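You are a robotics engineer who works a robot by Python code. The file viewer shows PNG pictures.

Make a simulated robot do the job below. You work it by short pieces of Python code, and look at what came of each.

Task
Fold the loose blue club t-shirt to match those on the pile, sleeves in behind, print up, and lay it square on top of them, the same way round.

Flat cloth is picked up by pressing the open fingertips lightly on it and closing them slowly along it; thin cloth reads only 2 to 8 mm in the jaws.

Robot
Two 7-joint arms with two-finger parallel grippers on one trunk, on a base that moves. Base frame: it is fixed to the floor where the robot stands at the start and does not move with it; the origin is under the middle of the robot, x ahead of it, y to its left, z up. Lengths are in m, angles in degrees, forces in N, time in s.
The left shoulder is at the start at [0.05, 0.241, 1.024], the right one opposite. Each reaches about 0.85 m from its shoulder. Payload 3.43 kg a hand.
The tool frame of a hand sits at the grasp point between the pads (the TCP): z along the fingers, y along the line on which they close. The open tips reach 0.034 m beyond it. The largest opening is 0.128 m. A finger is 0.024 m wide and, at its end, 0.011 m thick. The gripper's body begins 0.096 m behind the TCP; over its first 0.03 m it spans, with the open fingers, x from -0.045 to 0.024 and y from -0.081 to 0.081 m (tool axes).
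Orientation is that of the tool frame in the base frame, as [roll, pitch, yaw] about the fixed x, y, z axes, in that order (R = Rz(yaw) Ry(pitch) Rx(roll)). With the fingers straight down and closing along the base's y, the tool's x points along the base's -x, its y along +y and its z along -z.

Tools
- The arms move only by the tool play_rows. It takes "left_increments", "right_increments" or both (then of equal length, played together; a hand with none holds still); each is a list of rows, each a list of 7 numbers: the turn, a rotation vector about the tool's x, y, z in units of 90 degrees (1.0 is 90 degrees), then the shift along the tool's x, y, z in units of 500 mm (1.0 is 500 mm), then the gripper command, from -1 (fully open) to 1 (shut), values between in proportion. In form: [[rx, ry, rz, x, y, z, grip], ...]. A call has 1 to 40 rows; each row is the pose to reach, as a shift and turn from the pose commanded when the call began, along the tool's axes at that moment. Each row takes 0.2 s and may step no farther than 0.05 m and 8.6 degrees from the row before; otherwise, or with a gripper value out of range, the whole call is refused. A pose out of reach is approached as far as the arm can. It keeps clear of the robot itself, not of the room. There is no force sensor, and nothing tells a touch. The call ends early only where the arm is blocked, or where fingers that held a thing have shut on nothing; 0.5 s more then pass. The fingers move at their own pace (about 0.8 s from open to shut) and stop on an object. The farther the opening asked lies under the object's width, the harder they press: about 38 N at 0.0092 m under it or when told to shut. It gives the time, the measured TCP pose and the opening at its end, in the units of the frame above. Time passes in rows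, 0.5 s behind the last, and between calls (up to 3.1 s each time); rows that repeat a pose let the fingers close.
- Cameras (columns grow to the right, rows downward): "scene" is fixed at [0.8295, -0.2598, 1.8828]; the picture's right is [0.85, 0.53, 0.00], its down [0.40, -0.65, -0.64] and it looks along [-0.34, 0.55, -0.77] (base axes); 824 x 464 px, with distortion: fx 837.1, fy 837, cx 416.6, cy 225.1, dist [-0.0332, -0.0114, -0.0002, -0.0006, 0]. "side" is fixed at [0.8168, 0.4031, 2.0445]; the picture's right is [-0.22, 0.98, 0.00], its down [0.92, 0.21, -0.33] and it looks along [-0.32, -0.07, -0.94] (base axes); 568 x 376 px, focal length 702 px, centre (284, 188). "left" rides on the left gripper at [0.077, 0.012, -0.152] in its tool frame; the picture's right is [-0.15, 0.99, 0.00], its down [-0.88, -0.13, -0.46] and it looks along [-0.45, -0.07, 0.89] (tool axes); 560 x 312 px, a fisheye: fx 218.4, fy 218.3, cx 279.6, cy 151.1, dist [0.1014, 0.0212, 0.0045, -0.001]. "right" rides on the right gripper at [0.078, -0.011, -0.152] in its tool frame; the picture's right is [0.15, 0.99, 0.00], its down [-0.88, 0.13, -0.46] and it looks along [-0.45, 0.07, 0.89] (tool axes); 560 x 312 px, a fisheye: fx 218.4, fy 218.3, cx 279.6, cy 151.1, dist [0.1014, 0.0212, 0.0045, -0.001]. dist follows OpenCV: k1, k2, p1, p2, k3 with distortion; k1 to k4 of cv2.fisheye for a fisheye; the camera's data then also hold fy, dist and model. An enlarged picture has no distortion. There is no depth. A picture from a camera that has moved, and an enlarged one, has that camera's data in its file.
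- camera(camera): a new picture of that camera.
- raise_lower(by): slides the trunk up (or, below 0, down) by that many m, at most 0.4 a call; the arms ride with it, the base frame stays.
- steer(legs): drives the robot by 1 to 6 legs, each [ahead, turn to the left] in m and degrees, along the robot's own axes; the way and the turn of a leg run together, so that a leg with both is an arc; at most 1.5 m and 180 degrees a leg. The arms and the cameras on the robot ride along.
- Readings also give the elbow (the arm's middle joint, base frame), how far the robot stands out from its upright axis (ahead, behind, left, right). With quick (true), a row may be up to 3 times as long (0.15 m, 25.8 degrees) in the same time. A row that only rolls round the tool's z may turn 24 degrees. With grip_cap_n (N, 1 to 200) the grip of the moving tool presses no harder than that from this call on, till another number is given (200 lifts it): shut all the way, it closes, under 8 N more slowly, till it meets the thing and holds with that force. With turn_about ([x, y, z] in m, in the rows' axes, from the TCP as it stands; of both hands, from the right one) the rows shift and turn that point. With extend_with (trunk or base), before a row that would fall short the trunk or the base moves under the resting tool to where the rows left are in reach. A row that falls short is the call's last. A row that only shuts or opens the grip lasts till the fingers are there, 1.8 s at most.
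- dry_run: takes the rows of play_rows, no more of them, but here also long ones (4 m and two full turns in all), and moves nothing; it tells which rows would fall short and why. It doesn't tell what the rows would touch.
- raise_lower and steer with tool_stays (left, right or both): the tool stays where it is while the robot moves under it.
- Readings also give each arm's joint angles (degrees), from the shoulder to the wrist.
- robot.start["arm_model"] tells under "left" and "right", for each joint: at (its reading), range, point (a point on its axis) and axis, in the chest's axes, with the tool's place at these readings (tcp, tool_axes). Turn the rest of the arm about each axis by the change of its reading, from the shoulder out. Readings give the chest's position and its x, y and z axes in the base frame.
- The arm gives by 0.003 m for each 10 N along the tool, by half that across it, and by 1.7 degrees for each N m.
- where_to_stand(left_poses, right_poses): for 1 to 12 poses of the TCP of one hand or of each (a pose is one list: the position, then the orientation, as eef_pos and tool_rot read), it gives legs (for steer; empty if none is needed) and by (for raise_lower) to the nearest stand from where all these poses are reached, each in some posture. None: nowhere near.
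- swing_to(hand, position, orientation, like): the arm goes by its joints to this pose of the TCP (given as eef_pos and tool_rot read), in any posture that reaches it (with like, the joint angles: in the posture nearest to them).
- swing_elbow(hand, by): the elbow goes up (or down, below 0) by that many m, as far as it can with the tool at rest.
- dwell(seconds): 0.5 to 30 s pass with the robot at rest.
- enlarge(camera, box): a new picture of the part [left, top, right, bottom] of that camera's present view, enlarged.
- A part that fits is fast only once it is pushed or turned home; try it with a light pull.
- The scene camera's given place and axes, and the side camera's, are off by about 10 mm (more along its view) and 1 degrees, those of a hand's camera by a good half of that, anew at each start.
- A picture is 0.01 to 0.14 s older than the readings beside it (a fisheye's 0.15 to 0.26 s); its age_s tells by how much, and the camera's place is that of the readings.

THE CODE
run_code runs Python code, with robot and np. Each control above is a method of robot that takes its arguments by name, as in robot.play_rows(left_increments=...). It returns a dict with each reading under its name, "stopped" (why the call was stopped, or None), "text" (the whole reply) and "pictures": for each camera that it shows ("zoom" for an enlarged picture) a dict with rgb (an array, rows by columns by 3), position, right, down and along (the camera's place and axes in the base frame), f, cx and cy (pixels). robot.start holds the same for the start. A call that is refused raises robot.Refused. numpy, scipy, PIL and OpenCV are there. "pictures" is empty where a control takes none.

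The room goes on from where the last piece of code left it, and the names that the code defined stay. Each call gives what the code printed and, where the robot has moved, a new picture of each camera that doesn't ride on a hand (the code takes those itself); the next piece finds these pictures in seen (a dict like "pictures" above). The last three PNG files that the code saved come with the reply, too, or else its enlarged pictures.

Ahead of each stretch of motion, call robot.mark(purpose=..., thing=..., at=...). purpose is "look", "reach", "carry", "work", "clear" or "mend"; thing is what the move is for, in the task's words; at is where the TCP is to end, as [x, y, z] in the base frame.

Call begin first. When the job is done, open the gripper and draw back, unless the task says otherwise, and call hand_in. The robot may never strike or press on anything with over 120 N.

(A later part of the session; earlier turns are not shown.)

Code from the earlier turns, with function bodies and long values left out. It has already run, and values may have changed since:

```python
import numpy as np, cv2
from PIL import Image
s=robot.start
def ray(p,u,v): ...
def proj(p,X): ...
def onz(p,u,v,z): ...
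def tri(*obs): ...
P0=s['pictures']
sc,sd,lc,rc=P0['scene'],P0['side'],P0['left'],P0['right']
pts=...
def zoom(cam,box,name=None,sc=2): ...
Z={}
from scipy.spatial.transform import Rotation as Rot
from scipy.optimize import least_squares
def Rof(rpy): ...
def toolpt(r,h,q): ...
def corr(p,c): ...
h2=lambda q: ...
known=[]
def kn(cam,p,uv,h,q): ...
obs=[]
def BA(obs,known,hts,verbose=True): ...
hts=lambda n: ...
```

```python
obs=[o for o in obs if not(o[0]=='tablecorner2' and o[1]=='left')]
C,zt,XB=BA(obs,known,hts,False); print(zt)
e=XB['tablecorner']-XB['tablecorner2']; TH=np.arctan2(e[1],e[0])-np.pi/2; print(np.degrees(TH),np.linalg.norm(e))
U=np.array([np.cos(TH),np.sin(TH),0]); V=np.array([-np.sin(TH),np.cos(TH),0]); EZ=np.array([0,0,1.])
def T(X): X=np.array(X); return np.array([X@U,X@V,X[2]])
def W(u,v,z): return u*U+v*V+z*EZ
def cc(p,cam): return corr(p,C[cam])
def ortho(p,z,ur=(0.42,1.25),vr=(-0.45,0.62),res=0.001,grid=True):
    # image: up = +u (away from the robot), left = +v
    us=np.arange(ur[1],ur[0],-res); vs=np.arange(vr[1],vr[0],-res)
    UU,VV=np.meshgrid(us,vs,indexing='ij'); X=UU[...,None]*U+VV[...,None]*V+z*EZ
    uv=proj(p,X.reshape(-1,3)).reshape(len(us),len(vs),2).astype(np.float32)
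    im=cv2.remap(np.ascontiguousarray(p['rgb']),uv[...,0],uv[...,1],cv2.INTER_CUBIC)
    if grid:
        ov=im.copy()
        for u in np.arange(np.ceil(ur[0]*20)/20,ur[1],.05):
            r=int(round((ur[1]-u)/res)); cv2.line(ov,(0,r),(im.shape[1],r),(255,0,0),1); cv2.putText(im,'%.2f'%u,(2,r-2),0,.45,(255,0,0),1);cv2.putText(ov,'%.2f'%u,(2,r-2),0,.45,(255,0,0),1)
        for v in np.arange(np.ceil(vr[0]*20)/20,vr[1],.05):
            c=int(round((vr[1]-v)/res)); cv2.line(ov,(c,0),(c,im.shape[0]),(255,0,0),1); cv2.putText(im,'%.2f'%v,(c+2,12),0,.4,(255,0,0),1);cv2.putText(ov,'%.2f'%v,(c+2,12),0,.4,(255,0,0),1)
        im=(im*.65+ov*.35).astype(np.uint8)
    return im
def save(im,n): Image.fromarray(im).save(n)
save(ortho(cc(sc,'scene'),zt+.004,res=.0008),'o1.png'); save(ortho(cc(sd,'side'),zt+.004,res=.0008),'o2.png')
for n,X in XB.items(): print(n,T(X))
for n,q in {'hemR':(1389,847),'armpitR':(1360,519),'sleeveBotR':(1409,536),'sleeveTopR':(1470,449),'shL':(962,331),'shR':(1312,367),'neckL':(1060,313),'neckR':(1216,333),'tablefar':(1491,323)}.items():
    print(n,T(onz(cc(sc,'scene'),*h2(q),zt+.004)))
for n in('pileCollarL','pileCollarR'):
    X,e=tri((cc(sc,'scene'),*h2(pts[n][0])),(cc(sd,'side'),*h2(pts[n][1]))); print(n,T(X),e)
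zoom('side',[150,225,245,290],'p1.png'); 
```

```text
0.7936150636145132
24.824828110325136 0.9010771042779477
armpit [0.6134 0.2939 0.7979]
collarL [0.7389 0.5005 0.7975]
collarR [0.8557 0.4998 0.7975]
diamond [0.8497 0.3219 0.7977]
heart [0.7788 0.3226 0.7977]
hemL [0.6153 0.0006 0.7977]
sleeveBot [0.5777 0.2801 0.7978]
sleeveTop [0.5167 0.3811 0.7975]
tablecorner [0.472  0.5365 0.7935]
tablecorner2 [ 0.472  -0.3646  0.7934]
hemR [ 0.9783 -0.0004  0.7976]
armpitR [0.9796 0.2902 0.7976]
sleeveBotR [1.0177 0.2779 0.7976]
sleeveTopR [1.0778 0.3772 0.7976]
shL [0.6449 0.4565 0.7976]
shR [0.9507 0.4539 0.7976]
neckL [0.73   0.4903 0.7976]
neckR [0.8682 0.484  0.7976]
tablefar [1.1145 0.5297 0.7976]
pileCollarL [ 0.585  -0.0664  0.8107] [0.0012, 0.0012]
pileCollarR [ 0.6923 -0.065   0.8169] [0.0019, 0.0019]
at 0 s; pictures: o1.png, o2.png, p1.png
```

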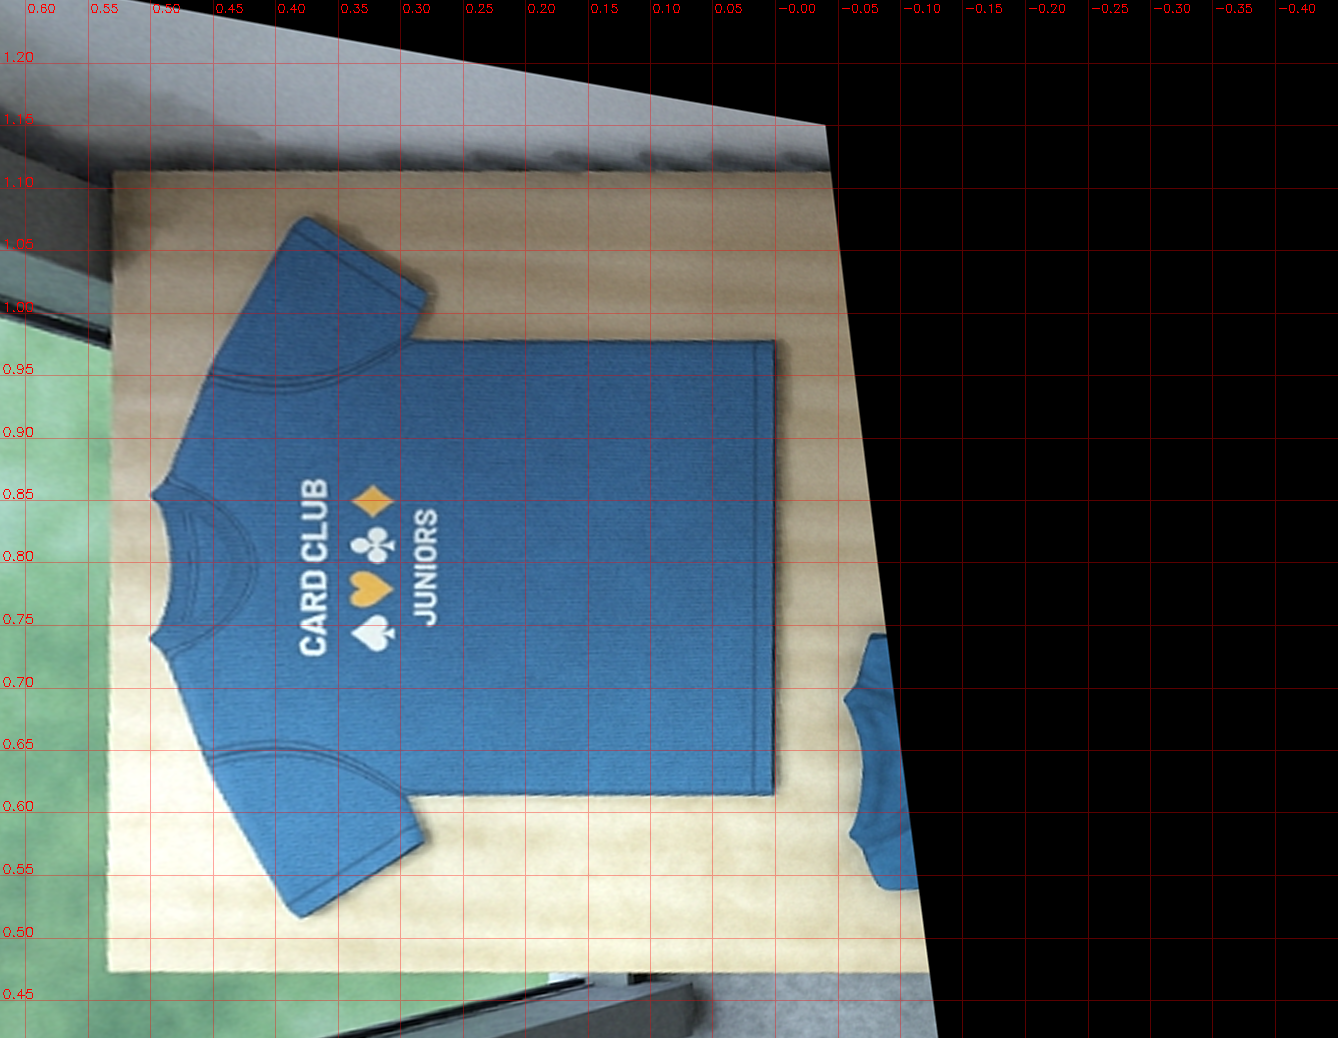

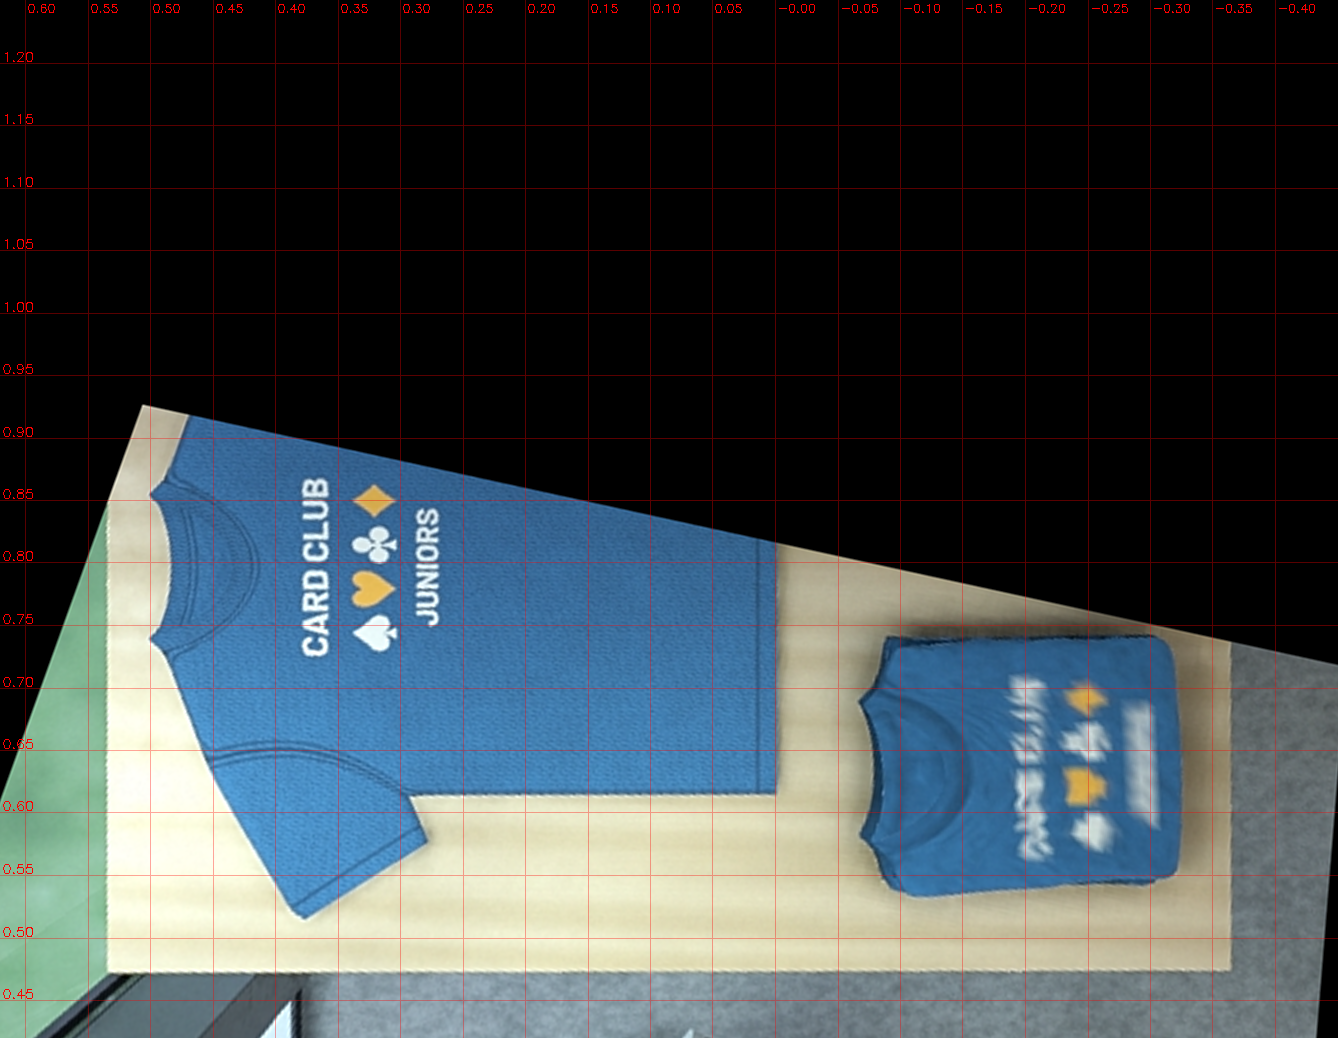

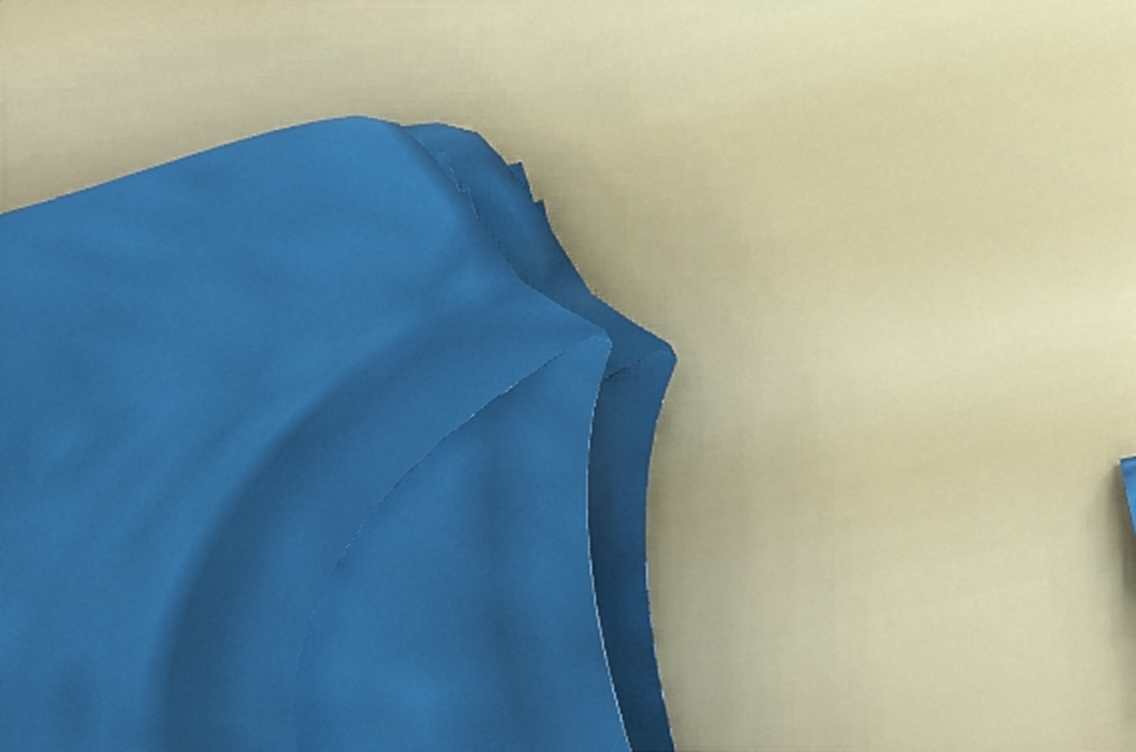

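```python
S=cc(sc,'scene'); D=cc(sd,'side'); ZA=cc(Z['a'],'scene'); ZB=cc(Z['b'],'side')
for n,q in {'pillarL':(1016,703),'pillarR':(1100,712),'sill front':(860,620),'sill back':(860,490),'sillfront2':(1125,648),'frame':(1137,567)}.items(): print(n,T(onz(ZA,*h2(q),0)),T(onz(ZA,*h2(q),0.04)))
print('screw1',tri((S,*h2((85,845))),(ZB,*h2((557,160)))))
print('screw2',tri((ZA,*h2((438,707))),(ZB,*h2((657,143)))), tri((ZA,*h2((438,707))),(ZB,*h2((557,160)))))
print('slot',tri((ZA,*h2((368,735))),(ZB,*h2((483,122)))),tri((ZA,*h2((234,867))),(ZB,*h2((333,97)))))
X,e=tri((ZA,*h2((697,604))),(ZB,*h2((243,296))));print('box',Rof(s['right_tool_rot']).T@(X-s['right_eef_pos']),e)
X,e=tri((ZA,*h2((683,545))),(ZB,*h2((143,238))));print('box',Rof(s['right_tool_rot']).T@(X-s['right_eef_pos']),e)
print('knee',tri((S,*h2((425,910))),(ZB,*h2((640,530)))))
Rr=cc(rc,'right'); Lr=cc(lc,'left')
print('leg feet',T(onz(Rr,*h2((501,203)),0)),T(onz(Lr,*h2((467,263)),0)),T(onz(Rr,*h2((783,125)),0)),T(onz(Lr,*h2((711,108)),0)))
print('knees', tri((Rr,*h2((470,20))),(Lr,*h2((357,138))),(D,*h2((293,275)))),tri((Rr,*h2((617,38))),(Lr,*h2((478,112))),(D,*h2((484,312)))))
zp=zoom('side',[55,225,235,376],'p2.png')
r=robot.enlarge(camera='right',box=[200,140,360,230]); zr=r['pictures']['zoom']; save(cv2.resize(zr['rgb'],None,fx=2,fy=2),'p3.png')
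print({k:v for k,v in zr.items() if k!='rgb'})
```

```text
pillarL [0.2547 0.5425 0.    ] [0.2632 0.5186 0.04  ]
pillarR [0.3272 0.5429 0.    ] [0.3341 0.519  0.04  ]
sill front [ 0.103   0.6079 -0.    ] [0.1147 0.5826 0.04  ]
sill back [0.0692 0.7456 0.    ] [0.0816 0.7173 0.04  ]
sillfront2 [ 0.337   0.6091 -0.    ] [0.3437 0.5838 0.04  ]
frame [0.3327 0.6944 0.    ] [0.3395 0.6673 0.04  ]
screw1 (array([-0.0723, -0.0172,  0.4789]), [0.0176, 0.0176])
screw2 (array([0.0671, 0.1081, 0.7261]), [0.0049, 0.0049]) (array([0.1365, 0.0784, 0.821 ]), [0.0006, 0.0006])
slot (array([0.1379, 0.042 , 0.848 ]), [0.0005, 0.0005]) (array([ 0.1402, -0.0384,  0.8504]), [0.0015, 0.0015])
box [-0.0254  0.0011 -0.0648] [0.0027, 0.0027]
box [-0.0463 -0.0136 -0.1355] [0.0, 0.0]
knee (array([0.1909, 0.1052, 0.4502]), [0.003, 0.003])
leg feet [ 0.5356 -0.3363  0.    ] [ 0.5358 -0.3372  0.    ] [0.5314 0.5021 0.    ] [0.5317 0.5054 0.    ]
knees (array([ 0.192 , -0.132 ,  0.3697]), [0.003, 0.0057, 0.0086]) (array([0.1923, 0.1279, 0.3808]), [0.0034, 0.009, 0.0076])
{'position': array([0.2907, 0.0443, 1.2258]), 'right': array([-0.1447,  0.9895,  0.0018]), 'down': array([0.8809, 0.1281, 0.4555]), 'along': array([ 0.4505,  0.0675, -0.8902]), 'f': 718.3, 'cx': 278.2, 'cy': 160.4, 'age_s': 0.225}
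at 0 s; pictures: p2.png, p3.png
```

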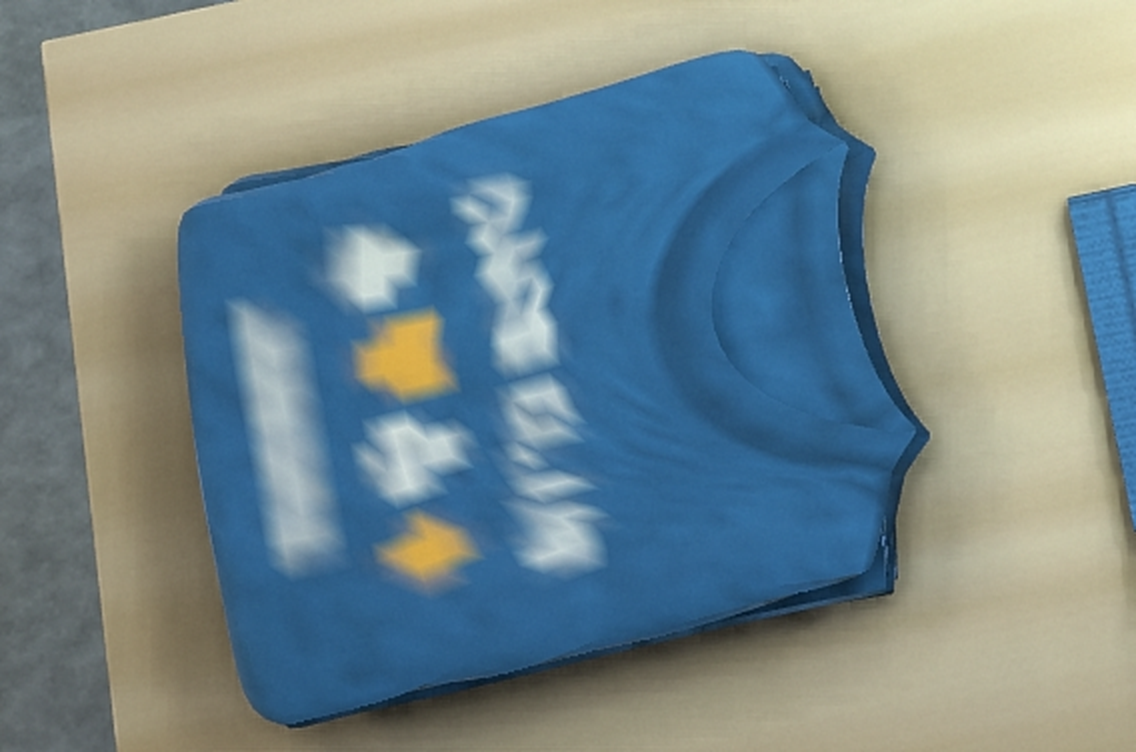

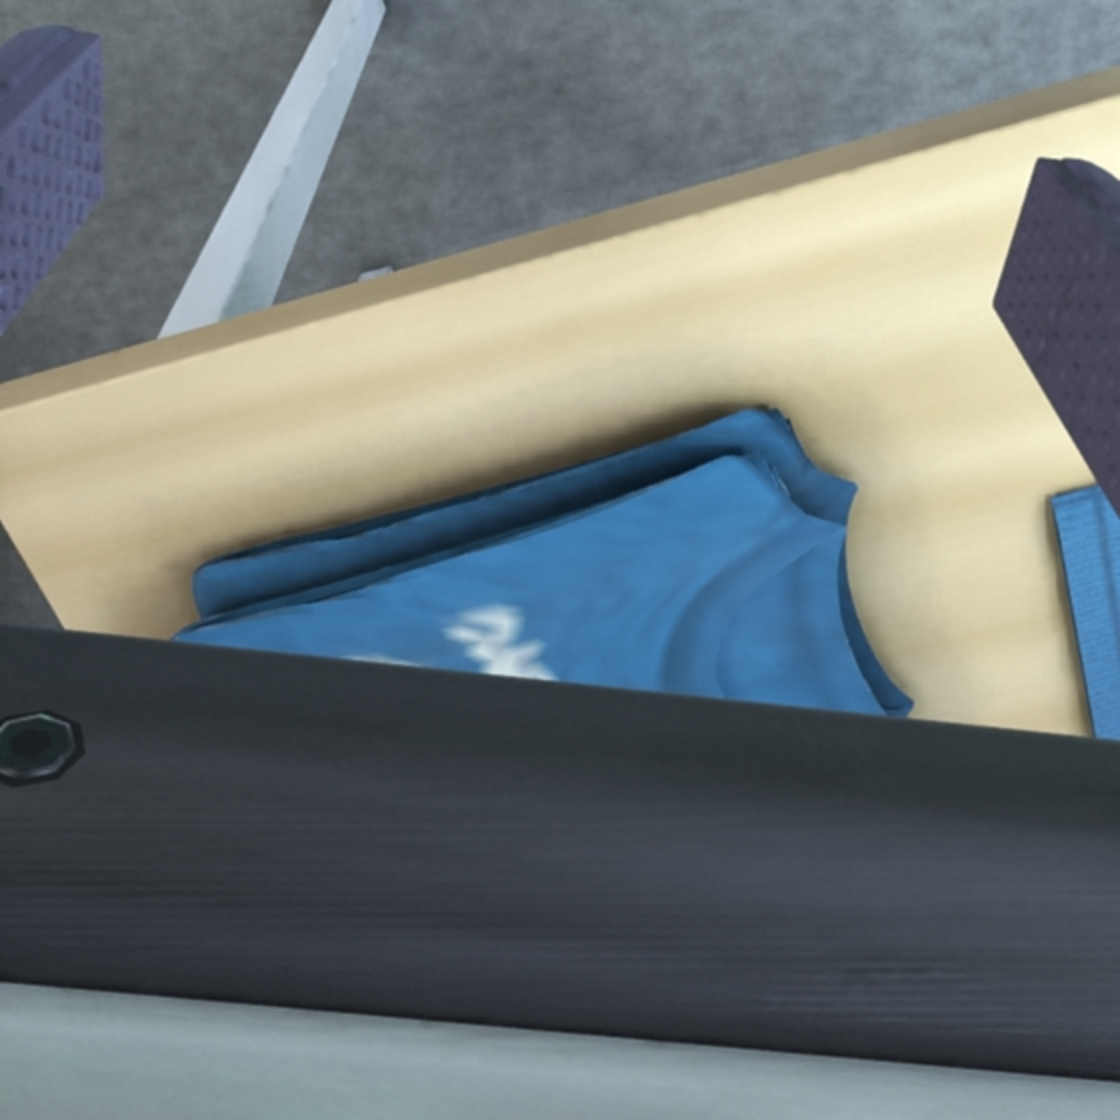

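```python
AM=s['arm_model']
def rodr(a,t):
    K=np.array([[0,-a[2],a[1]],[a[2],0,-a[0]],[-a[1],a[0],0]]); return np.eye(3)+np.sin(t)*K+(1-np.cos(t))*K@K
MD={h:dict(at=np.radians(m['at']),rg=np.radians(m['range']),pt=np.array(m['point']),ax=np.array(m['axis'])/np.linalg.norm(m['axis'],axis=1)[:,None],tcp=np.array(m['tcp']),R=np.array(m['tool_axes']).T) for h,m in AM.items()}
def fk(h,q):
    m=MD[h]; R=np.eye(3); t=np.zeros(3); P=[];A=[]
    for i in range(7):
        P.append(R@m['pt'][i]+t); A.append(R@m['ax'][i])
        Ri=rodr(m['ax'][i],q[i]-m['at'][i]); t=t+R@(m['pt'][i]-Ri@m['pt'][i]); R=R@Ri
    return R@m['tcp']+t,R@m['R'],np.array(P),np.array(A)
def ik(h,p,R,q0,it=60,ns=0.02):
    q=np.array(q0,float); rg=MD[h]['rg']; mid=rg.mean(1); half=(rg[:,1]-rg[:,0])/2
    for k in range(it):
        x,Rx,P,A=fk(h,q); e=np.r_[p-x,0.3*Rot.from_matrix(R@Rx.T).as_rotvec()]
        J=np.r_[np.cross(A,x-P).T,0.3*A.T]
        Jp=J.T@np.linalg.inv(J@J.T+1e-4*np.eye(6)); n=(q-mid)/half
        dq=Jp@e+(np.eye(7)-Jp@J)@(-ns*10*n**5)*(k<it-5)
        q=np.clip(q+dq*min(1,.3/max(np.abs(dq).max(),1e-9)),rg[:,0]+.02,rg[:,1]-.02)
    x,Rx,P,A=fk(h,q)
    return q,np.linalg.norm(p-x)+.3*np.linalg.norm(Rot.from_matrix(R@Rx.T).as_rotvec()),P
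RT=np.array([U,V,EZ]).T
def ori(xaz,tu=0,tv=0):
    # tool x azimuth in table axes; fingers lean toward +u by tu and toward +v by tv (degrees); result in base axes
    a=np.radians(xaz); x=np.array([np.cos(a),np.sin(a),0]); z=np.array([0,0,-1.]); R=np.array([x,np.cross(z,x),z]).T
    return RT@rodr([1,0,0],np.radians(tv))@rodr([0,1,0],np.radians(-tu))@R
def tip2tcp(tip,R): return W(*tip)-0.034*R[:,2]
def chain(h,keys,stand,q0,verbose=True,n=5):
    ur,vr,hd,zc=stand; Rc=RT@rodr([0,0,1],np.radians(hd)); pc=W(ur,vr,zc)
    q=np.array(q0); x,Rx,_,_=fk(h,q); out=[]
    for tip,R in keys:
        p1=Rc.T@(tip2tcp(tip,R)-pc); R1=Rc.T@R; rv=Rot.from_matrix(R1@Rx.T).as_rotvec()
        for t in np.linspace(0,1,n+1)[1:]:
            q,e,P=ik(h,x+(p1-x)*t,Rot.from_rotvec(rv*t).as_matrix()@Rx,q,it=14)
        x,Rx=p1,R1; out.append(e)
        if verbose: print(h,np.round(tip,3),'err %.4f'%e,np.round(np.degrees(q)),'elbow',np.round(T(Rc@P[3]+pc),2),'wrist',np.round(T(Rc@P[5]+pc),2))
    return out
def keys(xl,xr,xl2=180,xr2=180):
    L=[((.70,.452,zt),ori(xl)),((.57,.44,zt+.38),ori(xl)),((.78,.43,zt+.17),ori(xl,10)),((.60,.42,zt+.015),ori(xl,30)),((.66,.35,zt+.1),ori((xl+xl2)/2)),((.755,.22,zt),ori(xl2,10)),((.722,-.05,zt+.3),ori(xl2,10)),((.722,-.29,zt+.05),ori(xl2,10))]
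    R=[((.70,.018,zt),ori(xr)),((.57,.006,zt+.38),ori(xr)),((.78,-.004,zt+.17),ori(xr,10)),((.60,-.014,zt+.015),ori(xr,30)),((.6,.1,zt+.1),ori((xr+xr2)/2)),((.60,.22,zt),ori(xr2,20)),((.567,-.05,zt+.3),ori(xr2,15)),((.567,-.29,zt+.05),ori(xr2,20))]
    return L,R
for stand in[(.26,-.06,-10,1.15)]:
  for xl,xr in((90,90),(270,270)):
    print(stand,xl,xr); L,R=keys(xl,xr)
    chain('left',L,stand,MD['left']['at']); chain('right',R,stand,MD['right']['at'])
```

```text
(0.26, -0.06, -10, 1.15) 90 90
left [0.7   0.452 0.794] err 0.4792 [ -39.   84.   30.   92.  -95.   80. -171.] elbow [0.4  0.47 1.12] wrist [0.7  0.45 1.07]
left [0.57  0.44  1.174] err 0.7948 [ -27.  111.   78.   37.  -70.  114. -171.] elbow [0.46 0.44 1.26] wrist [0.63 0.59 1.46]
left [0.78  0.43  0.964] err 0.4648 [ -37.   94.   48.   88.  -89.   91. -171.] elbow [0.44 0.47 1.17] wrist [0.73 0.43 1.23]
left [0.6   0.42  0.809] err 0.6267 [ -65.   42.   67.  124.  -98.   59. -171.] elbow [0.2  0.42 1.05] wrist [0.5  0.44 1.08]
left [0.66  0.35  0.894] err 0.1329 [ -44.   81.   51.  116.  -93.   99. -171.] elbow [0.39 0.48 1.12] wrist [0.66 0.35 1.16]
left [0.755 0.22  0.794] err 0.0000 [ -50.  128.   18.  113.  -90.   41. -121.] elbow [0.55 0.38 1.26] wrist [0.71 0.22 1.06]
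left [ 0.722 -0.05   1.094] err 0.1044 [ -47.  146.   74.   96.  -61.   88. -104.] elbow [0.58 0.29 1.33] wrist [0.7  0.02 1.37]
left [ 0.722 -0.29   0.844] err 0.5578 [-65. 146.  68.  93. -86.  65. -72.] elbow [0.62 0.28 1.26] wrist [0.77 0.02 1.22]
right [0.7   0.018 0.794] err 0.0000 [  87.  -18. -105.   60.  -86.   77.  -22.] elbow [ 0.57 -0.25  1.13] wrist [0.7  0.02 1.06]
right [0.57  0.006 1.174] err 0.0000 [138.  -9. -87.  69. -44. 101. -15.] elbow [ 0.48 -0.27  1.37] wrist [0.57 0.01 1.44]
right [ 0.78  -0.004  0.964] err 0.0000 [ 107.  -16. -100.   54.  -77.   83.  -30.] elbow [ 0.56 -0.25  1.23] wrist [ 0.73 -0.    1.23]
right [ 0.6   -0.014  0.809] err 0.0000 [  94.  -14. -113.  113. -123.   83.   35.] elbow [ 0.58 -0.27  1.16] wrist [ 0.47 -0.01  1.04]
right [0.6   0.1   0.894] err 0.0664 [ 98. -22. -94.  70. -81.  85. -49.] elbow [ 0.56 -0.22  1.19] wrist [0.63 0.07 1.17]
right [0.6   0.22  0.794] err 0.3684 [  69.  -22.  -99.   62. -126.   91.  -81.] elbow [ 0.55 -0.22  1.05] wrist [0.63 0.06 0.99]
right [ 0.567 -0.05   1.094] err 0.0000 [131.   4. -83. 106. -63.  88. -87.] elbow [ 0.5  -0.35  1.35] wrist [ 0.5  -0.05  1.35]
right [ 0.567 -0.29   0.844] err 0.0441 [  95.   55. -110.  143. -122.   77.  -93.] elbow [ 0.42 -0.58  1.16] wrist [ 0.49 -0.3   1.09]
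(0.26, -0.06, -10, 1.15) 270 270
left [0.7   0.452 0.794] err 0.0000 [  8.  95. -29.  91. -85.  69. -82.] elbow [0.42 0.47 1.17] wrist [0.7  0.45 1.06]
left [0.57  0.44  1.174] err 0.0000 [ 32. 137. -21.  91. -50. 106. -95.] elbow [0.29 0.4  1.35] wrist [0.57 0.44 1.44]
left [0.78  0.43  0.964] err 0.0000 [ -7. 114.  -4.  87. -67.  71. -84.] elbow [0.44 0.44 1.27] wrist [0.73 0.43 1.23]
left [0.6   0.42  0.809] err 0.0000 [  50.  128.  -98.  130. -120.   16.  -57.] elbow [0.26 0.44 1.26] wrist [0.47 0.42 1.04]
left [0.66  0.35  0.894] err 0.0000 [  18.  108.  -28.  116.  -78.   74. -108.] elbow [0.39 0.46 1.24] wrist [0.66 0.35 1.16]
left [0.755 0.22  0.794] err 0.0000 [  43.   69.  -52.  113. -114.   83. -131.] elbow [0.49 0.43 1.07] wrist [0.71 0.22 1.06]
left [ 0.722 -0.05   1.094] err 0.0000 [ 123.   25.  -94.   94.  -69.   96. -101.] elbow [0.61 0.24 1.31] wrist [ 0.68 -0.05  1.36]
left [ 0.722 -0.29   0.844] err 0.0000 [  91.  -19. -101.   53.  -92.   80.  -97.] elbow [0.61 0.   1.15] wrist [ 0.68 -0.29  1.11]
right [0.7   0.018 0.794] err 0.1629 [  84.  -17. -100.   61.  -91.   80. -171.] elbow [ 0.57 -0.25  1.12] wrist [0.7  0.02 1.06]
right [0.57  0.006 1.174] err 0.0860 [ 118.  -15.  -61.   69.  -69.  114. -171.] elbow [ 0.54 -0.25  1.3 ] wrist [0.57 0.01 1.44]
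right [ 0.78  -0.004  0.964] err 0.2032 [ 101.  -16.  -89.   55.  -89.   89. -171.] elbow [ 0.57 -0.26  1.2 ] wrist [ 0.73 -0.    1.23]
right [ 0.6   -0.014  0.809] err 0.0000 [ 101.  -17. -116.  113. -118.   76. -141.] elbow [ 0.57 -0.25  1.2 ] wrist [ 0.47 -0.01  1.04]
right [0.6   0.1   0.894] err 0.0659 [  97.  -22.  -93.   70.  -82.   86. -139.] elbow [ 0.56 -0.22  1.18] wrist [0.63 0.07 1.17]
right [0.6   0.22  0.794] err 0.3682 [  69.  -22.  -98.   62. -126.   92.  -82.] elbow [ 0.55 -0.22  1.04] wrist [0.63 0.06 0.99]
right [ 0.567 -0.05   1.094] err 0.0000 [131.   4. -83. 106. -63.  88. -87.] elbow [ 0.5  -0.35  1.35] wrist [ 0.5  -0.05  1.35]
right [ 0.567 -0.29   0.844] err 0.0441 [  95.   55. -110.  143. -122.   77.  -93.] elbow [ 0.42 -0.58  1.16] wrist [ 0.49 -0.3   1.09]
at 0 s; pictures: none, as the robot has not moved
```

```python
import time
seeds={'left':[np.radians([90,10,-95,90,-85,80,-100]),np.radians([20,90,-30,90,-85,75,-90])],'right':[np.radians([90,10,-95,90,-85,80,-60]),np.radians([20,90,-30,90,-85,75,-60])]}
def best(h,tip,R,stand):
    ur,vr,hd,zc=stand; Rc=RT@rodr([0,0,1],np.radians(hd)); pc=W(ur,vr,zc); b=None
    for q0 in seeds[h][:1]:
        q,e,P=ik(h,Rc.T@(tip2tcp(tip,R)-pc),Rc.T@R,q0,it=35)
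        rg=MD[h]['rg']; mg=np.degrees(np.minimum(q-rg[:,0],rg[:,1]-q)); mg[3]=min(mg[3],np.degrees(q[3])-22)
        sc_=mg.min()-e*300
        if b is None or sc_>b[0]: b=(sc_,q,P@Rc.T+pc)
    return b
t0=time.time()
for vr in(-.10,-.05,0.0):
  for hd in(10,20,30):
    st=(.25,vr,hd,1.15)
    a=[best('left',(.70,.452,zt),ori(270),st)[0],best('left',(.58,.44,zt+.38),ori(270),st)[0],best('left',(.78,.43,zt+.17),ori(270,15),st)[0],best('right',(.70,.018,zt),ori(90),st)[0],best('right',(.58,.01,zt+.38),ori(90),st)[0],best('right',(.6,0,zt+.015),ori(90,25),st)[0]]
    b=[best('left',(.755,.22,zt),ori(180,5),st)[0],best('right',(.60,.22,zt),ori(180,15),st)[0]]
    c=[best('right',(.755,.22,zt),ori(180,5),st)[0],best('left',(.60,.22,zt),ori(180,15),st)[0]]
    print(vr,hd,np.round(a),'Lfar',np.round(b),'Rfar',np.round(c))
  for hd in(-5,-15,-25,-35):
    st=(.25,vr,hd,1.15); o=[]
    for far,near in(('left','right'),('right','left')):
        o.append(np.round([best(far,(.722,-.05,zt+.3),ori(180,5),st)[0],best(near,(.567,-.05,zt+.3),ori(180,10),st)[0],best(far,(.722,-.29,zt+.05),ori(180,5),st)[0],best(near,(.567,-.29,zt+.05),ori(180,10),st)[0]]))
    print(vr,hd,'place Lfar',o[0],'Rfar',o[1])
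print(time.time()-t0)
```

```text
-0.1 10 [ 36. -10.  32.  26.  15.  19.] Lfar [ 26. -67.] Rfar [-129.   15.]
-0.1 20 [21.  0. 24. 37. 14. 24.] Lfar [ 19. -18.] Rfar [-82.  24.]
-0.1 30 [-6.  1. -9. 37. 13. 17.] Lfar [ 9. 10.] Rfar [ 6. 33.]
-0.1 -5 place Lfar [19. 24.  4.  5.] Rfar [14. 23. 36.  5.]
-0.1 -15 place Lfar [17. 16. 20. 14.] Rfar [-9. 18. 37. 14.]
-0.1 -25 place Lfar [12.  7. 34. 22.] Rfar [-74.  12.  29.  24.]
-0.1 -35 place Lfar [ 5. -4. 34. 31.] Rfar [-108.    6.   14.   32.]
-0.05 10 [36. -8. 32. 35. 15. 22.] Lfar [ 33. -24.] Rfar [-108.   13.]
-0.05 20 [34.  2. 34. 37. 14. 15.] Lfar [25.  7.] Rfar [ 4. 22.]
-0.05 30 [10.  4. 11. 36. 11.  7.] Lfar [15. 18.] Rfar [25. 31.]
-0.05 -5 place Lfar [ 20.  26. -47.   4.] Rfar [ 20.  24.  35. -21.]
-0.05 -15 place Lfar [19. 25.  8. 13.] Rfar [ 9. 22. 36.  6.]
-0.05 -25 place Lfar [15. 16. 25. 22.] Rfar [-30.  18.  31.  17.]
-0.05 -35 place Lfar [10.  8. 34. 31.] Rfar [-85.  12.  19.  28.]
0.0 10 [36. -5. 32. 37. 14. 13.] Lfar [39.  5.] Rfar [-11.  13.]
0.0 20 [36.  3. 34. 36. 12.  6.] Lfar [31. 15.] Rfar [19. 22.]
0.0 30 [24.  6. 24. 29.  8. -7.] Lfar [17. 25.] Rfar [36. 31.]
0.0 -5 place Lfar [  20.   25. -120.    5.] Rfar [ 20.  25.  35. -60.]
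0.0 -15 place Lfar [ 19.  27. -41.  13.] Rfar [ 18.  24.  32. -16.]
0.0 -25 place Lfar [17. 25. 13. 22.] Rfar [ 3. 21. 25.  9.]
0.0 -35 place Lfar [13. 16. 30. 32.] Rfar [-52.  18.  16.  21.]
1.4707355499267578
at 0 s; pictures: none, as the robot has not moved
```

```python
def postures(h,tip,R,stand,n=13):
    ur,vr,hd,zc=stand; Rc=RT@rodr([0,0,1],np.radians(hd)); pc=W(ur,vr,zc)
    p=Rc.T@(tip2tcp(tip,R)-pc); R1=Rc.T@R
    q,e,P=ik(h,p,R1,seeds[h][0],it=40)
    if e>.002: return []
    out=[]; rg=MD[h]['rg']
    for sg in(1,-1):
        qq=q.copy(); nprev=None
        for k in range(n):
            x,Rx,P,A=fk(h,qq); mg=np.degrees(np.minimum(qq-rg[:,0],rg[:,1]-qq)).min()
            if mg<4: break
            out.append((mg,qq.copy(),P@Rc.T+pc,tip2tcp(tip,R),R))
            J=np.r_[np.cross(A,x-P).T,A.T]; nv=np.linalg.svd(J)[2][-1]
            if nprev is None: nv=nv*sg
            elif nv@nprev<0: nv=-nv
            nprev=nv; qq,e,_=ik(h,p,R1,qq+.2*nv,it=3,ns=0)
    return out
def spheres(o):
    mg,q,P,tcp,R=o; S_=[]
    for t in np.linspace(0,1,6): S_.append([*(P[1]+(P[3]-P[1])*t),.055])
    for t in np.linspace(0,1,9): S_.append([*(P[3]+(P[5]-P[3])*t),.052])
    for z in(-.2,-.17): S_.append([*(tcp+R@[0,0,z]),.048])
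    for y in(-.05,0,.05): S_.append([*(tcp+R@[-.005,y,-.125]),.04])
    S_.append([*(tcp+R@[.077,0,-.152]),.025])
    return np.array(S_)
def clear(a,b):
    A=spheres(a);B=spheres(b); return (np.linalg.norm(A[:,None,:3]-B[None,:,:3],axis=2)-A[:,None,3]-B[None,:,3]).min()
def pairc(lt,lR,rt,rR,st):
    L=postures('left',lt,lR,st); R=postures('right',rt,rR,st)
    if not L or not R: return None
    c=[(clear(a,b),min(a[0],b[0])) for a in L[::2] for b in R[::2]]
    return np.round([max(c)[0],max(c,key=lambda x:x[1])[0],max(x[1] for x in c)],3).tolist()
for vr in(-.03,.02):
  for hd in(10,18,26):
    st=(.25,vr,hd,1.15)
    for F1 in(.56,.62):
        print(vr,hd,F1,'Lfar',[pairc((F1+.175,.215,zt),ori(180,0),(F1+.02,.215,zt),ori(180,t),st) for t in(0,15,25)],'Rfar',[pairc((F1+.02,.215,zt),ori(180,t),(F1+.175,.215,zt),ori(180,0),st) for t in(0,15)])
  for hd in(-20,-30):
    st=(.25,vr,hd,1.15)
    for v,z in((-.05,.29),(-.29,.05)):
        print(vr,hd,v,'Lfar',[pairc((.722,v,zt+z),ori(180,0),(.567,v,zt+z),ori(180,t),st) for t in(0,15)],'Rfar',[pairc((.567,v,zt+z),ori(180,t),(.722,v,zt+z),ori(180,0),st) for t in(0,15)])
```

```text
-0.03 10 0.56 Lfar [None, None, None] Rfar [None, None]
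-0.03 10 0.62 Lfar [None, None, None] Rfar [None, None]
-0.03 18 0.56 Lfar [[-0.004, -0.015, 12.5], [0.048, 0.026, 9.085], None] Rfar [[0.007, 0.007, 7.773], [0.053, 0.053, 7.773]]
-0.03 18 0.62 Lfar [[-0.034, -0.047, 13.311], [0.004, -0.016, 12.184], [0.036, 0.008, 10.021]] Rfar [None, None]
-0.03 26 0.56 Lfar [[-0.018, -0.032, 21.289], [0.025, 0.003, 17.773], [0.062, 0.03, 12.423]] Rfar [[0.007, 0.007, 23.485], [0.053, 0.053, 22.944]]
-0.03 26 0.62 Lfar [None, None, None] Rfar [[0.007, 0.007, 16.986], [0.053, 0.053, 16.986]]
-0.03 -20 -0.05 Lfar [[0.007, 0.007, 21.023], [0.053, 0.053, 23.954]] Rfar [None, None]
-0.03 -20 -0.29 Lfar [[0.007, 0.007, 10.129], [0.053, 0.053, 10.129]] Rfar [[-0.012, -0.018, 11.887], [0.034, 0.021, 7.655]]
-0.03 -30 -0.05 Lfar [[0.007, 0.007, 11.334], [0.053, 0.053, 17.364]] Rfar [None, None]
-0.03 -30 -0.29 Lfar [[0.007, 0.007, 28.301], [0.053, 0.053, 21.505]] Rfar [[-0.03, -0.04, 19.209], [0.008, -0.008, 18.666]]
0.02 10 0.56 Lfar [[0.007, 0.007, 12.36], [0.053, 0.053, 9.696], None] Rfar [[0.007, 0.007, 6.539], [0.053, 0.053, 6.539]]
0.02 10 0.62 Lfar [[-0.009, -0.015, 12.719], [0.039, 0.025, 12.22], [0.077, 0.056, 10.717]] Rfar [None, None]
0.02 18 0.56 Lfar [[0.002, -0.005, 22.063], [0.053, 0.042, 16.524], [0.081, 0.07, 12.329]] Rfar [[0.007, 0.007, 21.195], [0.053, 0.053, 16.722]]
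0.02 18 0.62 Lfar [[-0.029, -0.037, 19.577], [0.01, -0.004, 19.577], [0.043, 0.022, 18.233]] Rfar [[0.007, 0.007, 14.109], [0.053, 0.053, 14.109]]
0.02 26 0.56 Lfar [[-0.013, -0.026, 20.833], [0.032, 0.008, 20.833], [0.07, 0.046, 17.368]] Rfar [[0.007, 0.007, 34.245], [0.053, 0.053, 23.569]]
0.02 26 0.62 Lfar [None, None, None] Rfar [[0.007, 0.007, 31.164], [0.053, 0.053, 31.164]]
0.02 -20 -0.05 Lfar [[0.007, 0.007, 26.189], [0.053, 0.053, 26.189]] Rfar [[-0.004, -0.004, 10.536], [0.022, 0.017, 10.536]]
0.02 -20 -0.29 Lfar [None, None] Rfar [None, None]
0.02 -30 -0.05 Lfar [[0.007, 0.007, 19.416], [0.053, 0.053, 22.761]] Rfar [None, None]
0.02 -30 -0.29 Lfar [[0.007, 0.007, 15.691], [0.053, 0.053, 15.691]] Rfar [[-0.045, -0.056, 13.005], [-0.01, -0.03, 10.494]]
at 0 s; pictures: none, as the robot has not moved
```

```python
def ori2(phi,xaz,tu=0,tv=0): return rodr([0,0,1],np.radians(phi))@ori(xaz,tu,tv)
def ab(a,b,c=(.69,.225),phi=20):
    f=np.radians(phi); return (c[0]+a*np.cos(f)-b*np.sin(f),c[1]+a*np.sin(f)+b*np.cos(f))
def pil(P):
    o=[]
    for t in np.linspace(0,1,8):
        for X in (P[1]+(P[3]-P[1])*t,P[3]+(P[5]-P[3])*t):
            u,v,z=T(X); o.append(np.hypot(max(.255-u,u-.327,0),max(.543-v,0)))
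    return min(o)
for st in((.245,-.06,22,1.15),(.245,-.04,20,1.15)):
    print(st)
    KL=[((.698,.452,zt),ori(270)),((*ab(-.125,.202),zt+.39),ori2(20,270,15)),((*ab(.1,.202),zt+.17),ori2(20,270,20)),((*ab(-.075,.202),zt+.015),ori2(20,270,35))]
    KR=[((.698,.018,zt),ori(90)),((*ab(-.125,-.232),zt+.39),ori2(20,90,15)),((*ab(.1,-.232),zt+.17),ori2(20,90,20)),((*ab(-.075,-.232),zt+.015),ori2(20,90,35))]
    chain('left',KL,st,MD['left']['at']); chain('right',KR,st,MD['right']['at'])
    for k in KL: print('pillar',np.round([pil(o[2]) for o in postures('left',*k,st)],2).min())
    print('pick',[pairc((*ab(.078,0),zt),ori2(20,180,0),(*ab(-.078,0),zt),ori2(20,180,t),st) for t in(0,10,15)])
    for hd in(-15,-20,-25):
        s2=(st[0],st[1],hd,st[3])
        print(hd,[pairc((.722,v,zt+z),ori(180,0),(.567,v,zt+z),ori(180,12),s2) for v,z in((-.05,.29),(-.29,.05))])
    print('carry end, old heading',[pairc((.722,v,zt+.29),ori(180,0),(.567,v,zt+.29),ori(180,12),st) for v in(.1,.05,0,-.05)])
    print('carry end, new heading',[pairc((.722,v,zt+.29),ori(180,0),(.567,v,zt+.29),ori(180,12),(st[0],st[1],-20,st[3])) for v in(.1,.05,0,-.05)])
```

```text
(0.245, -0.06, 22, 1.15)
left [0.698 0.452 0.794] err 0.2150 [-65. 146.  36.  57. -48.  60. -98.] elbow [0.37 0.43 1.25] wrist [0.64 0.52 1.17]
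left [0.503 0.372 1.184] err 0.0000 [ -8. 130.  41. 103. -51.  92. -56.] elbow [0.16 0.41 1.36] wrist [0.44 0.35 1.44]
left [0.715 0.449 0.964] err 0.0000 [-55. 143.  44.  80. -68.  57. -61.] elbow [0.34 0.43 1.29] wrist [0.63 0.42 1.22]
left [0.55  0.389 0.809] err 0.0000 [ -56.  118.   20.  133. -152.   45.    6.] elbow [0.22 0.48 1.22] wrist [0.4  0.34 1.03]
right [0.698 0.018 0.794] err 0.0000 [  93.   26. -110.   97.  -89.   71.    3.] elbow [ 0.69 -0.27  1.16] wrist [0.7  0.02 1.06]
right [ 0.652 -0.036  1.184] err 0.0000 [139.  34. -91. 103. -59. 101. -17.] elbow [ 0.6  -0.35  1.35] wrist [ 0.59 -0.06  1.44]
right [0.863 0.041 0.964] err 0.0000 [ 105.   27. -101.   82.  -93.   77.  -32.] elbow [ 0.68 -0.28  1.22] wrist [0.78 0.01 1.22]
right [ 0.699 -0.019  0.809] err 0.0000 [  84.   37. -112.  132. -146.   83.   17.] elbow [ 0.68 -0.33  1.12] wrist [ 0.55 -0.07  1.03]
pillar 0.15
pillar 0.09
pillar 0.08
pillar 0.08
pick [[-0.011, -0.013, 16.189], [0.019, 0.015, 18.098], [0.034, 0.028, 18.4]]
-15 [[0.045, 0.045, 22.961], [0.045, 0.045, 8.448]]
-20 [[0.045, 0.045, 18.877], [0.045, 0.045, 16.241]]
-25 [[0.045, 0.045, 14.875], [0.045, 0.045, 20.782]]
carry end, old heading [[0.001, 0.001, 17.101], [0.005, 0.001, 12.579], None, None]
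carry end, new heading [None, None, [0.045, 0.045, 9.977], [0.045, 0.045, 18.877]]
(0.245, -0.04, 20, 1.15)
left [0.698 0.452 0.794] err 0.1743 [-65. 146.  35.  62. -49.  59. -94.] elbow [0.38 0.44 1.25] wrist [0.66 0.51 1.15]
left [0.503 0.372 1.184] err 0.0000 [ -5. 130.  41. 106. -50.  92. -52.] elbow [0.16 0.43 1.36] wrist [0.44 0.35 1.44]
left [0.715 0.449 0.964] err 0.0000 [-52. 141.  42.  86. -70.  57. -56.] elbow [0.34 0.45 1.29] wrist [0.63 0.42 1.22]
left [0.55  0.389 0.809] err 0.0000 [ -56.  118.   19.  136. -155.   49.   11.] elbow [0.24 0.5  1.22] wrist [0.4  0.34 1.03]
right [0.698 0.018 0.794] err 0.0000 [  93.   27. -110.   98.  -90.   71.    1.] elbow [ 0.68 -0.27  1.16] wrist [0.7  0.02 1.06]
right [ 0.652 -0.036  1.184] err 0.0000 [139.  36. -91. 103. -58. 101. -19.] elbow [ 0.59 -0.34  1.35] wrist [ 0.59 -0.06  1.44]
right [0.863 0.041 0.964] err 0.0000 [ 105.   28. -100.   83.  -93.   77.  -34.] elbow [ 0.68 -0.27  1.22] wrist [0.78 0.01 1.22]
right [ 0.699 -0.019  0.809] err 0.0000 [  82.   40. -111.  133. -147.   83.   14.] elbow [ 0.67 -0.34  1.11] wrist [ 0.55 -0.07  1.03]
pillar 0.12
pillar 0.07
pillar 0.06
pillar 0.06
pick [[-0.002, -0.004, 17.531], [0.03, 0.027, 19.344], [0.049, 0.044, 19.62]]
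-15 [[0.045, 0.045, 25.806], None]
-20 [[0.045, 0.045, 22.406], [0.045, 0.045, 12.553]]
-25 [[0.045, 0.045, 18.322], [0.045, 0.045, 20.787]]
carry end, old heading [[0.009, 0.009, 17.764], [0.012, 0.009, 12.804], None, None]
carry end, new heading [None, [0.045, 0.045, 4.519], [0.045, 0.045, 13.557], [0.045, 0.045, 22.406]]
at 0 s; pictures: none, as the robot has not moved
```

```python
def vline(obsl):
    A=[];b=[]
    for p,q in obsl:
        o,d=ray(p,*h2(q)); n=np.array([-d[1],d[0]]); n/=np.linalg.norm(n); A.append(n); b.append(n@o[:2])
    x=np.linalg.lstsq(np.array(A),np.array(b),rcond=None)[0]; return T([*x,0]),np.array(A)@x-b
print(vline([(ZA,(935,150)),(ZA,(1016,703)),(D,(995,0)),(D,(847,295))]))
print(vline([(ZA,(1030,0)),(ZA,(1100,712)),(D,(1047,0)),(D,(885,295))]))
def mg1(h,tip,R,st):
    o=postures(h,tip,R,st,n=6); return round(max(x[0] for x in o)) if o else None
for st in((.26,-.095,12,1.15),(.26,-.095,17,1.15),(.26,-.095,22,1.15)):
    print(st,'grasp',mg1('left',(.698,.452,zt),ori(270),st),mg1('right',(.698,.018,zt),ori(90),st), np.round(np.degrees(best('left',(.698,.452,zt),ori(270),st)[1])))
    for phi,c in((25,(.68,.21)),(32,(.70,.205)),(40,(.725,.18))):
        f=lambda a,b:ab(a,b,c,phi)
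        m=[(mg1('left',(*f(a,.202),zt+z),ori2(phi,270,t),st),mg1('right',(*f(a,-.232),zt+z),ori2(phi,90,t),st)) for a,z,t in((-.125,.39,15),(.1,.17,20),(-.075,.015,35))]
        print('  ',phi,m,'pick',[pairc((*f(.078,0),zt),ori2(phi,180,0),(*f(-.078,0),zt),ori2(phi,180,t),st) for t in(0,12)],'corners',np.round([f(-.0975,-.25),f(-.0975,.225),f(-.125,.13)],3).tolist())
```

```text
(array([0.2542, 0.5528, 0.    ]), array([ 0.0028, -0.0029,  0.0045, -0.0044]))
(array([0.3308, 0.5436, 0.    ]), array([ 0.0036, -0.0037,  0.0018, -0.0017]))
(0.26, -0.095, 12, 1.15) grasp 39 31 [ 82.  53. -93.  64. -90.  79. -92.]
   25 [(None, 24), (36, 29), (None, 22)] pick [None, None] corners [[0.697, -0.058], [0.497, 0.373], [0.512, 0.275]]
   32 [(None, 26), (34, 22), (None, 26)] pick [None, [0.046, 0.046, 7.977]] corners [[0.75, -0.059], [0.498, 0.344], [0.525, 0.249]]
   40 [(None, 27), (31, None), (None, 34)] pick [[0.008, 0.008, 8.605], [0.046, 0.046, 16.687]] corners [[0.811, -0.074], [0.506, 0.29], [0.546, 0.199]]
(0.26, -0.095, 17, 1.15) grasp 38 37 [ 82.  43. -94.  56. -90.  80. -94.]
   25 [(None, 22), (39, 37), (None, 18)] pick [[0.008, 0.008, 5.805], [0.046, 0.046, 9.317]] corners [[0.697, -0.058], [0.497, 0.373], [0.512, 0.275]]
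   32 [(None, 24), (37, 32), (None, 24)] pick [[0.008, 0.008, 8.869], [0.046, 0.046, 14.1]] corners [[0.75, -0.059], [0.498, 0.344], [0.525, 0.249]]
   40 [(None, 26), (35, 23), (None, 31)] pick [[0.008, 0.008, 16.091], [0.046, 0.046, 22.75]] corners [[0.811, -0.074], [0.506, 0.29], [0.546, 0.199]]
(0.26, -0.095, 22, 1.15) grasp 38 39 [ 83.  33. -94.  46. -89.  80. -99.]
   25 [(None, 20), (38, 41), (6, 14)] pick [[0.004, 0.002, 12.897], [0.045, 0.041, 15.358]] corners [[0.697, -0.058], [0.497, 0.373], [0.512, 0.275]]
   32 [(None, 23), (37, 40), (None, 20)] pick [[0.008, 0.008, 16.145], [0.046, 0.046, 20.509]] corners [[0.75, -0.059], [0.498, 0.344], [0.525, 0.249]]
   40 [(13, 24), (35, 35), (None, 28)] pick [[0.008, 0.008, 23.393], [0.046, 0.046, 29.374]] corners [[0.811, -0.074], [0.506, 0.29], [0.546, 0.199]]
at 0 s; pictures: none, as the robot has not moved
```

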